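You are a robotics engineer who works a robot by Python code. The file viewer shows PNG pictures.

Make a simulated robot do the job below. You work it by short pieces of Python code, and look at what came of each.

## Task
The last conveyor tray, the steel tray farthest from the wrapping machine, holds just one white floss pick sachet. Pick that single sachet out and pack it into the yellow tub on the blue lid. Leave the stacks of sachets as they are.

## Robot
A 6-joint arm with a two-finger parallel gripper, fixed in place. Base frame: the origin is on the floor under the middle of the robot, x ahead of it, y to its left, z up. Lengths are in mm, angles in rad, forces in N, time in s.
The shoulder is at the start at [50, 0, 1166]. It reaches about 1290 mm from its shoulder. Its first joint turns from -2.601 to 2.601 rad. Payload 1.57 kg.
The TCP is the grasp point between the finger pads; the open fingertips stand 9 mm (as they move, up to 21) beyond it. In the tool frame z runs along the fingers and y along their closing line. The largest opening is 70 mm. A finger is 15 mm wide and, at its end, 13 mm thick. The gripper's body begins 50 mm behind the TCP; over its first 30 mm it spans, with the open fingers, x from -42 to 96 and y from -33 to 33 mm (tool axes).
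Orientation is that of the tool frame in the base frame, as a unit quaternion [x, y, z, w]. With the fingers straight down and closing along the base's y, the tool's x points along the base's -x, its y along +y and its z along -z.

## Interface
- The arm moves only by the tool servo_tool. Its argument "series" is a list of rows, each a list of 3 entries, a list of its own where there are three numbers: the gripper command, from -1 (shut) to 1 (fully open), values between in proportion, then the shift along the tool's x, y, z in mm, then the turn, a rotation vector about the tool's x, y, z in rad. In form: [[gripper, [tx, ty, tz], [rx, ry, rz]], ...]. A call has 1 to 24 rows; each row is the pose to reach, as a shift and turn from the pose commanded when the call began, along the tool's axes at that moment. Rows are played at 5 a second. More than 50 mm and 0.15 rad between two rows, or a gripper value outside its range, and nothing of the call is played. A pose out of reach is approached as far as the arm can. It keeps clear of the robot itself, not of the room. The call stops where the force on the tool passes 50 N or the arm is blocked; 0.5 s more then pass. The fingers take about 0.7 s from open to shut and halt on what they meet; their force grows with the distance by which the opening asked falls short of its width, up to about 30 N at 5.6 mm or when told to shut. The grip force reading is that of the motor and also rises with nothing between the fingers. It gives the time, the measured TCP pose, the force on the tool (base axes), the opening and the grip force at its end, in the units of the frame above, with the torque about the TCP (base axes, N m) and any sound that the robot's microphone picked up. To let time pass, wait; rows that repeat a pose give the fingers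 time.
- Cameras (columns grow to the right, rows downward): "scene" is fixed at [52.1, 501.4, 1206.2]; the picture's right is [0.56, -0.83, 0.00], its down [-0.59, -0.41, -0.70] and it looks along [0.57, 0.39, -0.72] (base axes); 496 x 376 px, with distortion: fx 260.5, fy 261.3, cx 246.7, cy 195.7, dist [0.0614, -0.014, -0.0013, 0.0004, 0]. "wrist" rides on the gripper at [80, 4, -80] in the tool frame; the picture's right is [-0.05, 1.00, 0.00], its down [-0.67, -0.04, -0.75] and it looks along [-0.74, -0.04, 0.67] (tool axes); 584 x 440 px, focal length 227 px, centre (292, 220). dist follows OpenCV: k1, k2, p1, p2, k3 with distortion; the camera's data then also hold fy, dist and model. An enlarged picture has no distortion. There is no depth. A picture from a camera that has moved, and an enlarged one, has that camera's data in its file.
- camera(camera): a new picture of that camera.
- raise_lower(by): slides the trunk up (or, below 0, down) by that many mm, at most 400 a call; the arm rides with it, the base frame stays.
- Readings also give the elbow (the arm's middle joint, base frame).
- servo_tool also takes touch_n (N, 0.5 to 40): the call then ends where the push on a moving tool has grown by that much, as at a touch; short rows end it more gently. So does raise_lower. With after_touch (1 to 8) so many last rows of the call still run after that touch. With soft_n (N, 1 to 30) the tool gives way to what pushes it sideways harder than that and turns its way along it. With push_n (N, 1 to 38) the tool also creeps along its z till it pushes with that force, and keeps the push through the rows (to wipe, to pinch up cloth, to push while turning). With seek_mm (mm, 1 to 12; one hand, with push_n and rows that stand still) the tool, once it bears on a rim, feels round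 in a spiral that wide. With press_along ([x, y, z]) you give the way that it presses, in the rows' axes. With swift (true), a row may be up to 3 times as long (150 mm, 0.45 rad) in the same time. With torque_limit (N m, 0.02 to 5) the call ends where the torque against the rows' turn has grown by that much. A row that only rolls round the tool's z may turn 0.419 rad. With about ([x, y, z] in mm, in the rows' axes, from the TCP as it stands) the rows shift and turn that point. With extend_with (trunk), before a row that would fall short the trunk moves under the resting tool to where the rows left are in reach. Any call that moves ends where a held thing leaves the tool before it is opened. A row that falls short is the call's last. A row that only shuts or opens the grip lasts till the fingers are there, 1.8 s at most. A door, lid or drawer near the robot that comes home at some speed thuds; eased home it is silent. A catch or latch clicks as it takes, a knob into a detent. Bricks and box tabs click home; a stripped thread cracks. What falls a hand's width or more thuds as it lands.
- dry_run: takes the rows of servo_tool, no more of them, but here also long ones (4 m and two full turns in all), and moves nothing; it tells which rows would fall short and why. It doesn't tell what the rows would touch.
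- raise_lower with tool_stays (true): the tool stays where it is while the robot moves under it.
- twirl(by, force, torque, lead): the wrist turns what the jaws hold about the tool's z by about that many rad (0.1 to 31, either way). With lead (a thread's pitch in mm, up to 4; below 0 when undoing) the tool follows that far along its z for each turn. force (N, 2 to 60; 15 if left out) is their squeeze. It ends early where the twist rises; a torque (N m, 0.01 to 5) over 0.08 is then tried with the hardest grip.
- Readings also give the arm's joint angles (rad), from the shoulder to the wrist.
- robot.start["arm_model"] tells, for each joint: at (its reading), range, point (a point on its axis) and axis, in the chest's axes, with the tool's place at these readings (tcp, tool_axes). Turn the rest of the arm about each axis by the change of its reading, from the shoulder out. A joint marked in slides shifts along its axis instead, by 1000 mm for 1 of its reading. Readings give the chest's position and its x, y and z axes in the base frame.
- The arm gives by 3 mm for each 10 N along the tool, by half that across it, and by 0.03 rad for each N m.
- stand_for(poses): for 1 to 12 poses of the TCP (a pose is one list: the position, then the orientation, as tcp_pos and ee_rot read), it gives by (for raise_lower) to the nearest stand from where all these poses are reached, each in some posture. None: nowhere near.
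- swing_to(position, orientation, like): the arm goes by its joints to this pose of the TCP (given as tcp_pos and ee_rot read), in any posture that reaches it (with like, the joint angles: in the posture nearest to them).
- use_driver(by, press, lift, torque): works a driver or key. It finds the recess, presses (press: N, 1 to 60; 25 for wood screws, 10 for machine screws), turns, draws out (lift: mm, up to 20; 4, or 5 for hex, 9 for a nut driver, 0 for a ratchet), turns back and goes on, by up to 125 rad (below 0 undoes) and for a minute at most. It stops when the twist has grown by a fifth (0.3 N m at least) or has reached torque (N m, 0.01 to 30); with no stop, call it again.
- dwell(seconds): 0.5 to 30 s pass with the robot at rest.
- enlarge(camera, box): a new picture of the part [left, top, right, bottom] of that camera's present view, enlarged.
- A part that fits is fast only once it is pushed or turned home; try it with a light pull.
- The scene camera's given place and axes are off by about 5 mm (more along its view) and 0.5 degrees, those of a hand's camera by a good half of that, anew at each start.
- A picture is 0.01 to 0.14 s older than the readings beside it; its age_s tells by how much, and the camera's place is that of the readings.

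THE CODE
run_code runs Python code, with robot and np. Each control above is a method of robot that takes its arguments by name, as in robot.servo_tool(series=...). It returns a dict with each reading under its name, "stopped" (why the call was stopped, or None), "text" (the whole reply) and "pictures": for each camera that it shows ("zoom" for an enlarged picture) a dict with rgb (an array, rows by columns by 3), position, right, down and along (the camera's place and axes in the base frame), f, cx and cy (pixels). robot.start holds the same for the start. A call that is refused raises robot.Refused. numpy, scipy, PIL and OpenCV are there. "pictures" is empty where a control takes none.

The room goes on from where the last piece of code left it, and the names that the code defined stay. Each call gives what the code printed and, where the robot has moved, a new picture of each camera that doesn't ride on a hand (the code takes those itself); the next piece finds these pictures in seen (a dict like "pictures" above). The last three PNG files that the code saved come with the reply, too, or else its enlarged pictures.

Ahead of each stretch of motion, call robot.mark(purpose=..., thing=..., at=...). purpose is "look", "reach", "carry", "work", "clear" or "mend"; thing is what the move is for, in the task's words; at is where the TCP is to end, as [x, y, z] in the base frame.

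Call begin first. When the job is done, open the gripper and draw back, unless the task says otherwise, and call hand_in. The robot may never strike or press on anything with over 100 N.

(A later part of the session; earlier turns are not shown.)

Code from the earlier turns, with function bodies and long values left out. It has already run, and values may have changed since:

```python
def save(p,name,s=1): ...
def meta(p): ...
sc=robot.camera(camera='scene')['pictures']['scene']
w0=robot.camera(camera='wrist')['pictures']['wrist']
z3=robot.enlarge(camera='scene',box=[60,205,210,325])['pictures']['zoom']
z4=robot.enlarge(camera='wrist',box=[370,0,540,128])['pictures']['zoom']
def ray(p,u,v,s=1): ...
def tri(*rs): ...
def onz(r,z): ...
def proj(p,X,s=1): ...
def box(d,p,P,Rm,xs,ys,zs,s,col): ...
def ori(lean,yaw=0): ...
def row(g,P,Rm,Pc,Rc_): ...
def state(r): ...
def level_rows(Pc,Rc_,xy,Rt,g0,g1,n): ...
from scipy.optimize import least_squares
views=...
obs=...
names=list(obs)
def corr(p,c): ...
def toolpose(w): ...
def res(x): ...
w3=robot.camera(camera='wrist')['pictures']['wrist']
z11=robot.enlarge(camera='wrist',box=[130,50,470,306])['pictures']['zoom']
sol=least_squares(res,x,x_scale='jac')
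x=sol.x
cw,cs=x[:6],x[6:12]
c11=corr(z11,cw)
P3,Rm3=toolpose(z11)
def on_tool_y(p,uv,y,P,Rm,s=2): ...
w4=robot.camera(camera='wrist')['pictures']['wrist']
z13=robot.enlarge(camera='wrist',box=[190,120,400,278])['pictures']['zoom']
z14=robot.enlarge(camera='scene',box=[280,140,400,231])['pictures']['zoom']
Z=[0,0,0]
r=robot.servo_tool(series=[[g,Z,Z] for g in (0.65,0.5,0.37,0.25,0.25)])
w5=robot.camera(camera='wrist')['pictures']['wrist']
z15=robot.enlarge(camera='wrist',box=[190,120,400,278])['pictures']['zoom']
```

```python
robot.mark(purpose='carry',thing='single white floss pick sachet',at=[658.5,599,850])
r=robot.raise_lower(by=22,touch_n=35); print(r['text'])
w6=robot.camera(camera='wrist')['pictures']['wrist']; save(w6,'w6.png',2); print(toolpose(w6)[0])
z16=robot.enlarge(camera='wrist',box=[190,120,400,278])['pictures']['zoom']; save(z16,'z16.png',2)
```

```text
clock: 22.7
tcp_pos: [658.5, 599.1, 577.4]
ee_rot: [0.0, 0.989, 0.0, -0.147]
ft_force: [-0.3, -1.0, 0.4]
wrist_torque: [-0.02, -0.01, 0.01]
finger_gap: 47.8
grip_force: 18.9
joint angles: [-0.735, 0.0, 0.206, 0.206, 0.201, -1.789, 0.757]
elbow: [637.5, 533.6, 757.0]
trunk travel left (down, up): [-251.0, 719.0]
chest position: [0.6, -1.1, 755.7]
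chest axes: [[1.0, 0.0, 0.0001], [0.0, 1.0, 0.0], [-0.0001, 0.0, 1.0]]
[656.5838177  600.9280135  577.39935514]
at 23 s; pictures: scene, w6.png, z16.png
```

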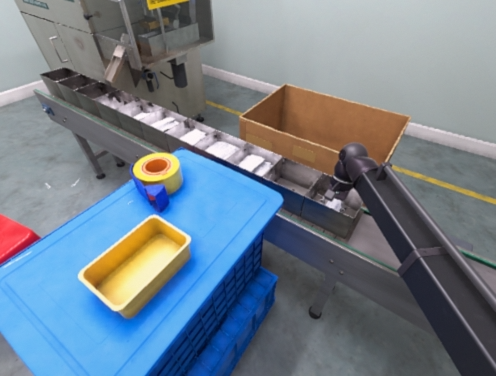

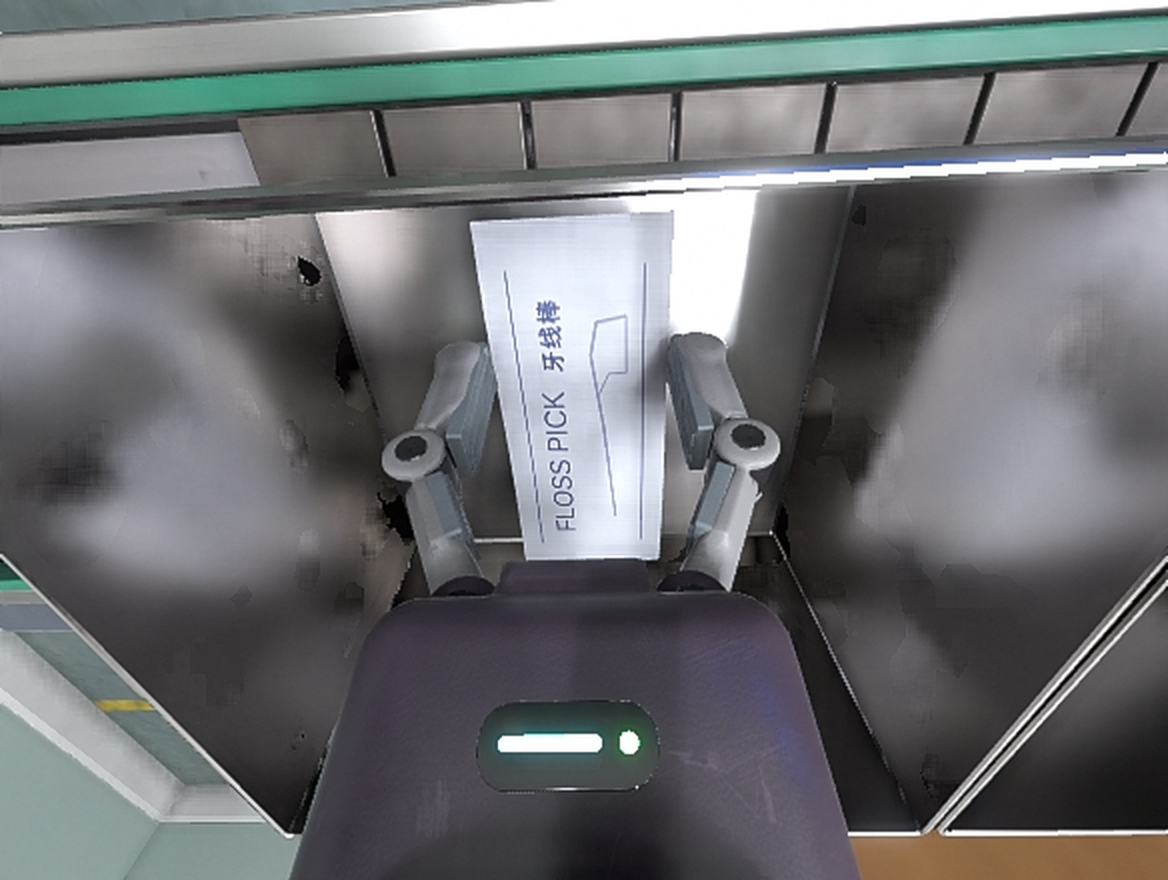

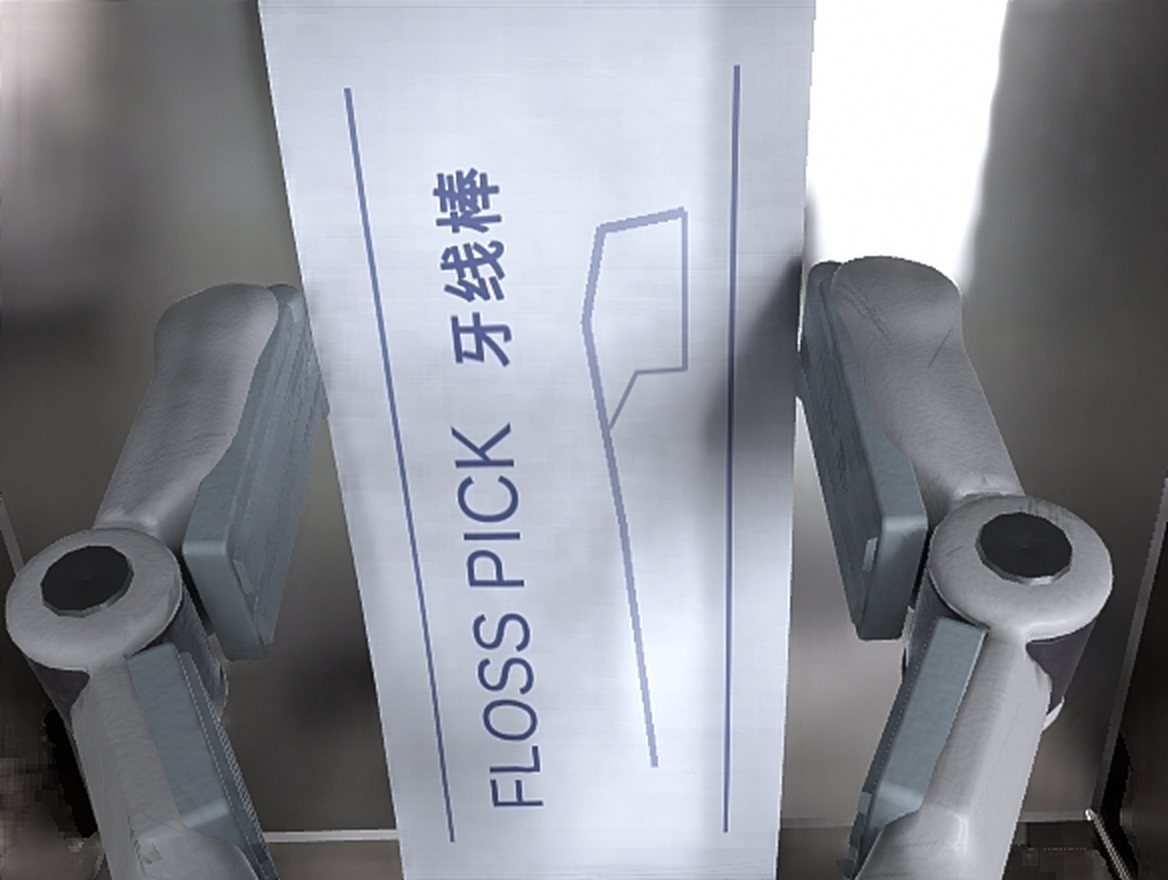

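```python
c3=corr(z3,cs); c4=corr(z4,cw); csc=corr(sc,cs); cw0=corr(w0,cw)
for zr in [746,750]:
    print('zr',zr)
    for n,uv in [('in +y side a',(570,95)),('in +y side b',(190,402)),('in -x a',(182,455)),('in -x b',(355,613)),('in -y a',(420,608)),('in -y b',(803,240)),('in +x a',(800,202)),('in +x b',(625,86))]:
        print(n,onz(ray(c3,*uv,2),zr))
    for n,uv in [('in +x',(280,99)),('in +x',(850,62)),('in -y',(211,20)),('in +y',(945,8))]:
        print('w',n,onz(ray(c4,*uv,2),zr))
for uv in [(270,490),(620,187),(660,185),(770,260)]: print('floor',onz(ray(c3,*uv,2),691))
for uv in [(490,690),(830,335)]: print('outer bottom',onz(ray(c3,*uv,2),690))
print('tape top',tri(ray(csc,390,412,2.5),ray(cw0,1093,243,2)))
print('lid corner',onz(ray(cw0,622,372,2),688), onz(ray(csc,708,495,2.5),688))
```

```text
zr 746
in +y side a [230.8 896.6 746. ]
in +y side b [ 84.2 897.  746. ]
in -x a [ 72.8 883.  746. ]
in -x b [ 73.1 800.6 746. ]
in -y a [ 84.3 787.  746. ]
in -y b [233.6 785.7 746. ]
in +x a [244.  797.2 746. ]
in +x b [244.8 883.8 746. ]
w in +x [244.4 799.8 746. ]
w in +x [244.4 883.4 746. ]
w in -y [235.  786.7 746. ]
w in +y [239.1 893.7 746. ]
zr 750
in +y side a [229.2 893.2 750. ]
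in +y side b [ 83.9 893.5 750. ]
in -x a [ 72.6 879.7 750. ]
in -x b [ 72.9 798.  750. ]
in -y a [ 84.  784.5 750. ]
in -y b [232.  783.2 750. ]
in +x a [242.3 794.7 750. ]
in +x b [243.1 880.5 750. ]
w in +x [243.8 798.2 750. ]
w in +x [243.9 880.8 750. ]
w in -y [234.6 785.3 750. ]
w in +y [238.7 891.  750. ]
floor [ 84.9 893.6 691. ]
floor [233.3 893.1 691. ]
floor [242.6 881.4 691. ]
floor [242.4 823.2 691. ]
outer bottom [ 84.8 783.5 690. ]
outer bottom [232.5 784.1 690. ]
tape top (array([ 355.9, 1003.9,  770.7]), [1.1, 1.1])
lid corner [518.2 702.9 688. ] [516.9 706.2 688. ]
at 23 s; pictures: none, as the robot has not moved
```

```python
robot.mark(purpose='carry',thing='single white floss pick sachet, into the yellow tub on the blue lid',at=[143.5,841,710])
r=robot.raise_lower(by=228); print(r['text'])
assert r['stopped'] is None and r['finger_gap']>46
pc,_=state(r)
rows,Pend=level_rows(pc,ori(17),(143.5,841),ori(17),0.25,0.25,22)
t=robot.dry_run(series=rows)['text']; print(t); assert 'every row' in t
r=robot.servo_tool(series=rows); print(r['text'])
w7=robot.camera(camera='wrist')['pictures']['wrist']; save(w7,'w7.png',2); print(toolpose(w7)[0])
z17=robot.enlarge(camera='scene',box=[20,160,240,327])['pictures']['zoom']; save(z17,'z17.png',2)
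```

```text
clock: 25.6
tcp_pos: [657.9, 598.8, 806.4]
ee_rot: [0.0, 0.989, 0.0, -0.147]
ft_force: [-0.3, 0.2, -0.7]
wrist_torque: [0.03, 0.03, 0.01]
finger_gap: 47.8
grip_force: 19.3
joint angles: [-0.735, 0.0, 0.206, 0.206, 0.201, -1.787, 0.757]
elbow: [636.6, 533.6, 982.8]
trunk travel left (down, up): [-479.0, 491.0]
chest position: [0.7, 0.4, 983.3]
chest axes: [[1.0, 0.0, 0.0], [0.0, 1.0, -0.0001], [0.0, 0.0001, 1.0]]
every row is in reach
clock: 30.5
tcp_pos: [144.6, 841.7, 806.1]
ee_rot: [0.0, 0.989, 0.0, -0.147]
ft_force: [0.5, 0.7, 0.3]
wrist_torque: [0.01, -0.02, 0.01]
finger_gap: 47.8
grip_force: 18.8
joint angles: [-1.396, 0.0, 0.187, 0.187, 0.29, -1.621, 1.403]
elbow: [178.5, 740.0, 982.5]
joints allow a turn about the tool's z of: [1.571, -4.363]
trunk travel left (down, up): [-479.0, 491.0]
chest position: [0.5, 0.4, 983.6]
chest axes: [[1.0, 0.0, 0.0002], [0.0, 1.0, -0.0001], [-0.0002, 0.0001, 1.0]]
[143.57780758 841.88393284 807.06186659]
at 30 s; pictures: scene, w7.png, z17.png
```

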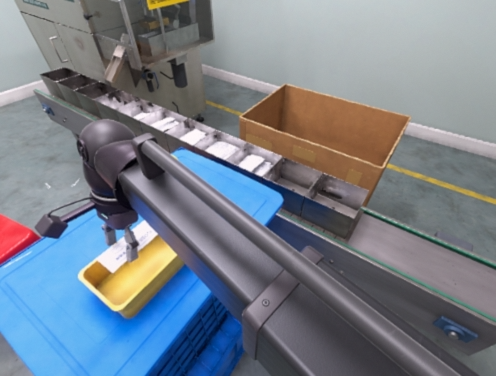

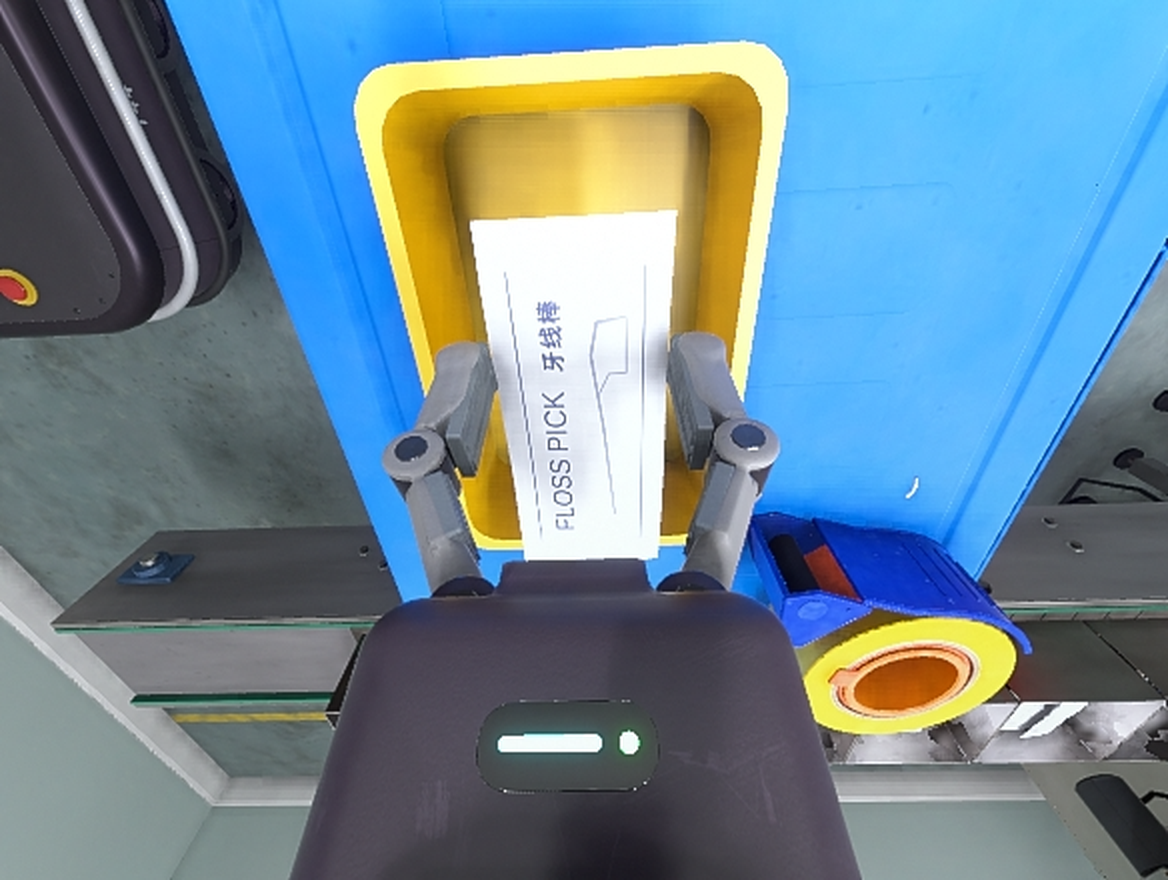

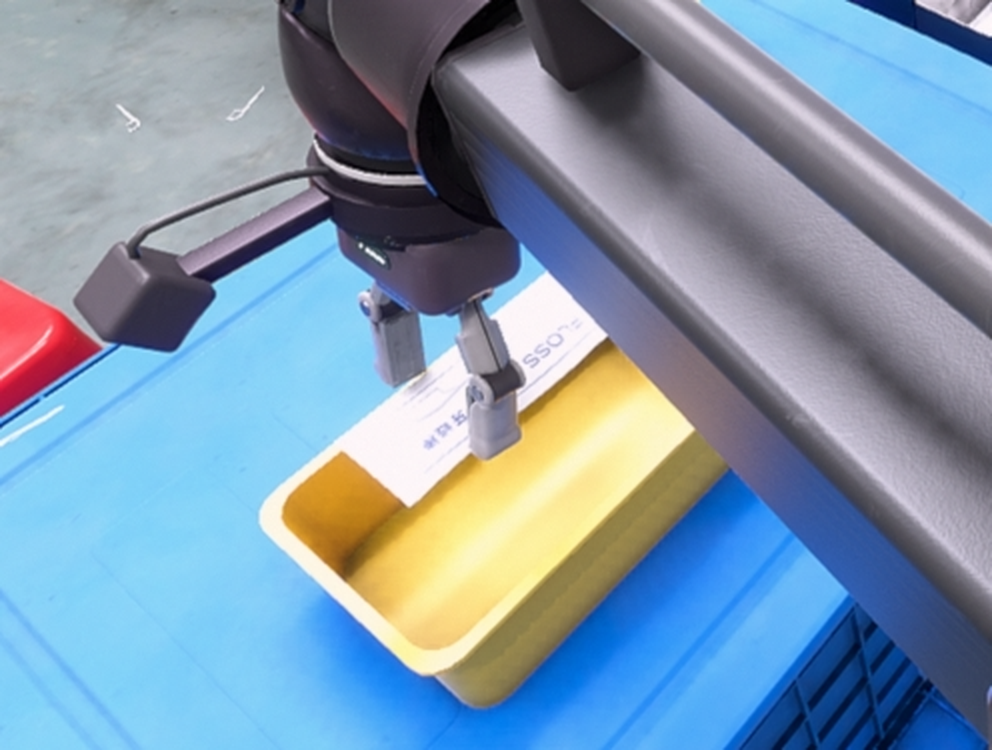

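```python
c7=corr(w7,cw)
for uv in [(384,140),(430,350),(761,120),(735,350),(420,91),(715,72),(500,539),(675,533)]: print(uv,onz(ray(c7,*uv,2),746))
for uv in [(445,150),(709,135),(475,118),(685,105)]: print('floor',uv,onz(ray(c7,*uv,2),691))
P7,Rm7=toolpose(w7)
for uv in [(382,458),(780,444)]:
    o,d=ray(c7,*uv,2); o=Rm7.T@(o-P7); d=Rm7.T@d; print('knuckle',(o+d*(8-o[0])/d[0]).round(1))
```

```text
(384, 140) [ 83.2 785.2 746. ]
(430, 350) [148.8 783.9 746. ]
(761, 120) [ 83.8 896.2 746. ]
(735, 350) [153.7 897.5 746. ]
(420, 91) [ 72.2 798.7 746. ]
(715, 72) [ 72.2 881.8 746. ]
(500, 539) [245.4 796.1 746. ]
(675, 533) [244.6 880.4 746. ]
floor (445, 150) [ 85.1 787.9 691. ]
floor (709, 135) [ 85.2 893.4 691. ]
floor (475, 118) [ 75.2 801.9 691. ]
floor (685, 105) [ 75.1 883.3 691. ]
knuckle [  8.  -41.1 -20.8]
knuckle [  8.   41.  -20.7]
at 30 s; pictures: none, as the robot has not moved
```

```python
robot.mark(purpose='carry',thing='single white floss pick sachet, into the yellow tub on the blue lid',at=[144,841.5,708])
r=robot.raise_lower(by=-80); print(r['text'])
assert r['stopped'] is None
r=robot.raise_lower(by=-26,touch_n=3); print(r['text'])
w8=robot.camera(camera='wrist')['pictures']['wrist']; save(w8,'w8.png',2)
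```

```text
clock: 31.9
tcp_pos: [145.2, 840.5, 725.7]
ee_rot: [0.0, 0.989, 0.0, -0.147]
ft_force: [0.9, 0.3, 0.2]
wrist_torque: [0.02, 0.03, 0.01]
finger_gap: 47.8
grip_force: 18.5
joint angles: [-1.396, 0.0, 0.187, 0.187, 0.291, -1.621, 1.403]
elbow: [181.4, 743.4, 904.1]
trunk travel left (down, up): [-399.0, 571.0]
chest position: [-0.4, 0.1, 903.6]
chest axes: [[1.0, 0.0, 0.0002], [0.0, 1.0, 0.0], [-0.0002, 0.0, 1.0]]
clock: 33.7
tcp_pos: [145.0, 841.0, 709.0]
ee_rot: [0.0, 0.989, 0.0, -0.147]
ft_force: [0.7, 0.3, 6.7]
wrist_torque: [-0.02, -0.03, -0.02]
finger_gap: 47.8
grip_force: 18.4
joint angles: [-1.396, 0.0, 0.187, 0.187, 0.29, -1.621, 1.403]
elbow: [181.7, 742.1, 889.4]
trunk travel left (down, up): [-383.0, 587.0]
chest position: [-0.4, -0.4, 888.2]
chest axes: [[1.0, 0.0, 0.0003], [0.0, 1.0, 0.0004], [-0.0003, -0.0004, 1.0]]
stopped: the force on the tool changed by as much as was asked; the commanded pose is now the measured one
at 34 s; pictures: scene, w8.png
```

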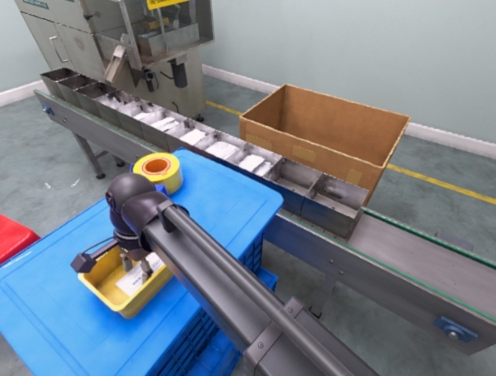

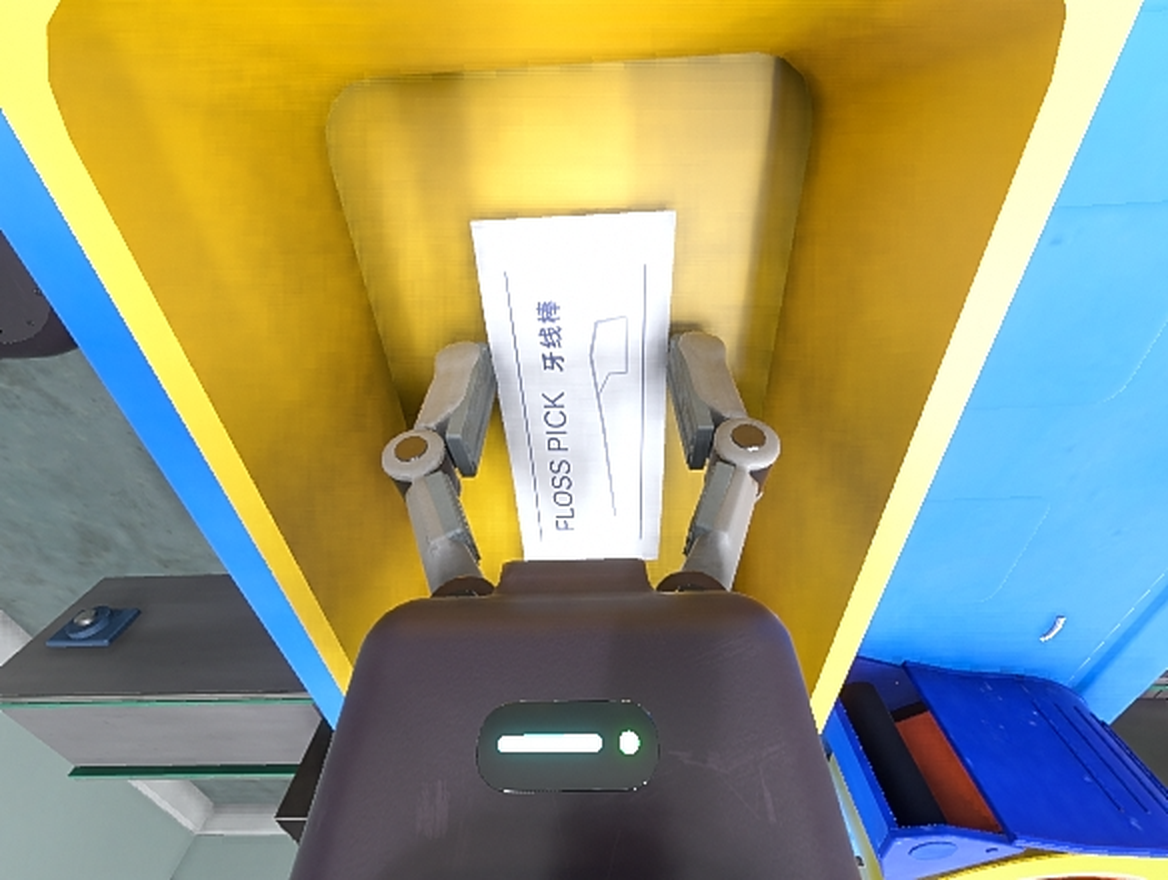

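```python
robot.mark(purpose='clear',thing='single white floss pick sachet in the yellow tub',at=[145,841,869])
r=robot.servo_tool(series=[[0.66,Z,Z]]); print(r['text'])
assert r['finger_gap']>53
r=robot.raise_lower(by=160); print(r['text'])
w9=robot.camera(camera='wrist')['pictures']['wrist']; save(w9,'w9.png',2)
z18=robot.enlarge(camera='scene',box=[60,205,210,325])['pictures']['zoom']; save(z18,'z18.png',2)
z19=robot.enlarge(camera='scene',box=[80,40,380,267])['pictures']['zoom']; save(z19,'z19.png',2)
```

```text
clock: 34.7
tcp_pos: [144.8, 841.0, 708.7]
ee_rot: [0.0, 0.989, 0.0, -0.146]
ft_force: [0.1, 0.0, 0.6]
mean force: [0.25, 0.33, 1.9]
wrist_torque: [-0.01, 0.07, 0.02]
finger_gap: 58.5
grip_force: 0.1
joint angles: [-1.396, 0.0, 0.187, 0.187, 0.29, -1.621, 1.403]
elbow: [181.7, 742.1, 889.4]
joints allow a turn about the tool's z of: [1.571, -4.363]
trunk travel left (down, up): [-383.0, 587.0]
chest position: [-0.3, -0.1, 888.3]
chest axes: [[1.0, 0.0, 0.0002], [0.0, 1.0, 0.0], [-0.0002, 0.0, 1.0]]
clock: 37.0
tcp_pos: [145.0, 841.7, 869.0]
ee_rot: [0.0, 0.989, 0.0, -0.146]
ft_force: [0.8, -0.1, -0.4]
wrist_torque: [0.0, 0.04, -0.02]
finger_gap: 58.5
grip_force: 0.0
joint angles: [-1.396, 0.0, 0.187, 0.187, 0.29, -1.621, 1.403]
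elbow: [181.2, 742.5, 1047.9]
trunk travel left (down, up): [-543.0, 427.0]
chest position: [-0.3, -1.0, 1046.9]
chest axes: [[1.0, 0.0, 0.0002], [0.0, 1.0, -0.0001], [-0.0002, 0.0001, 1.0]]
at 37 s; pictures: scene, w9.png, z18.png, z19.png
```

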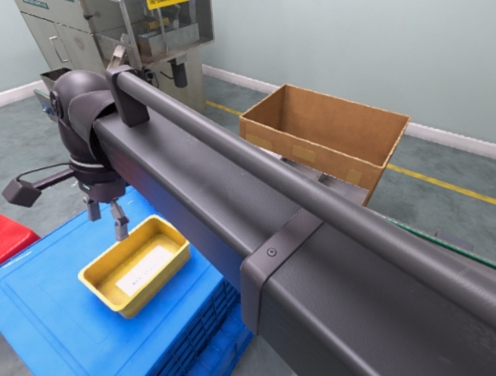

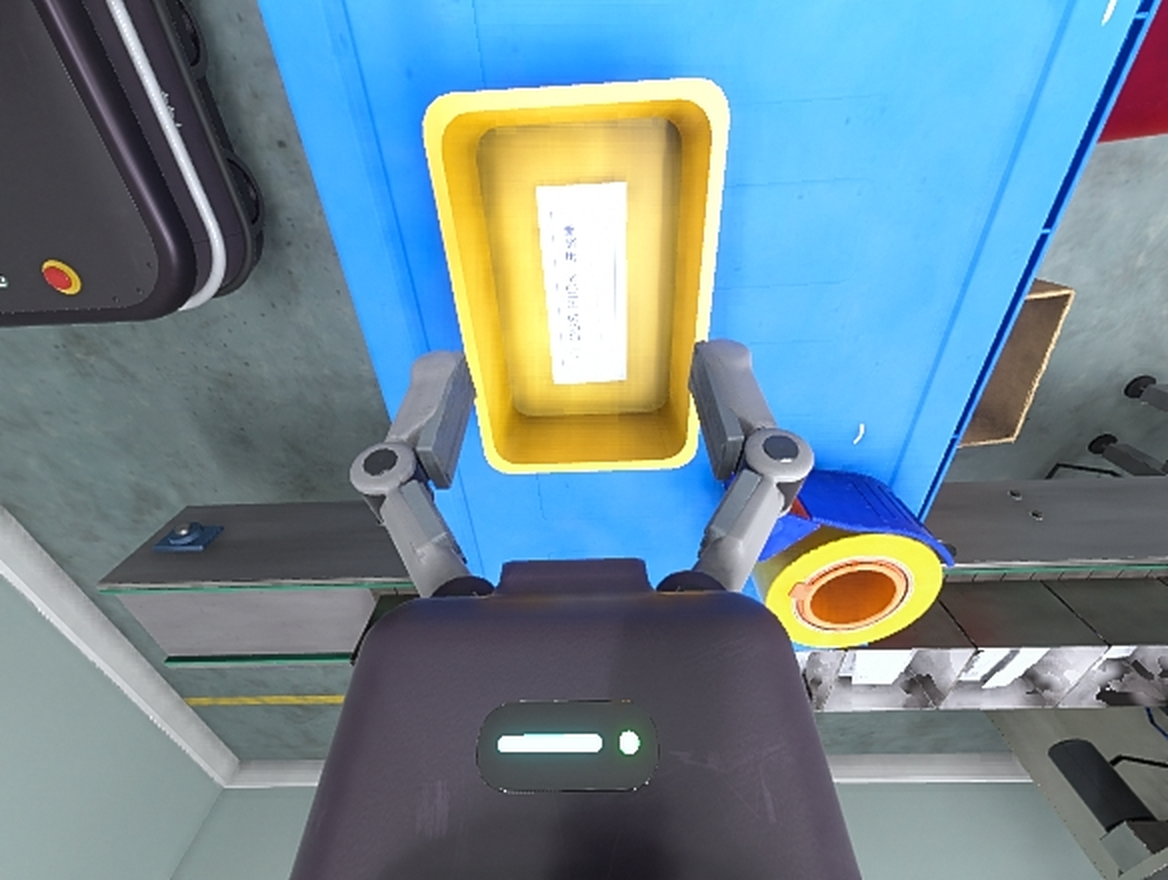

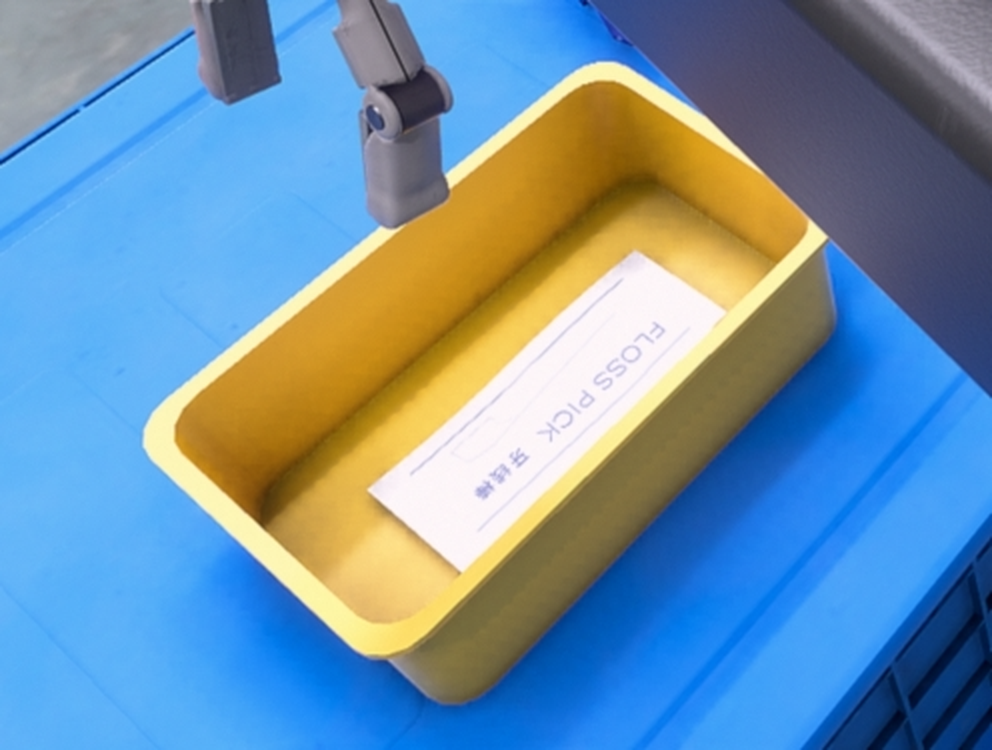

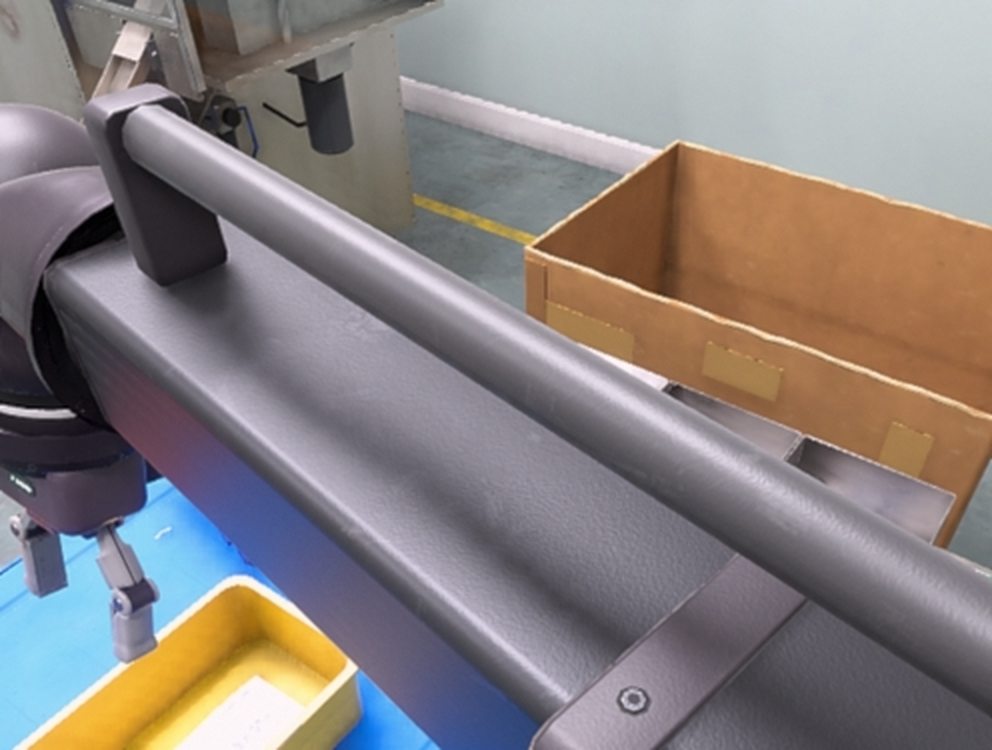

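Request:
hand_in()

```text
Handed in.
```

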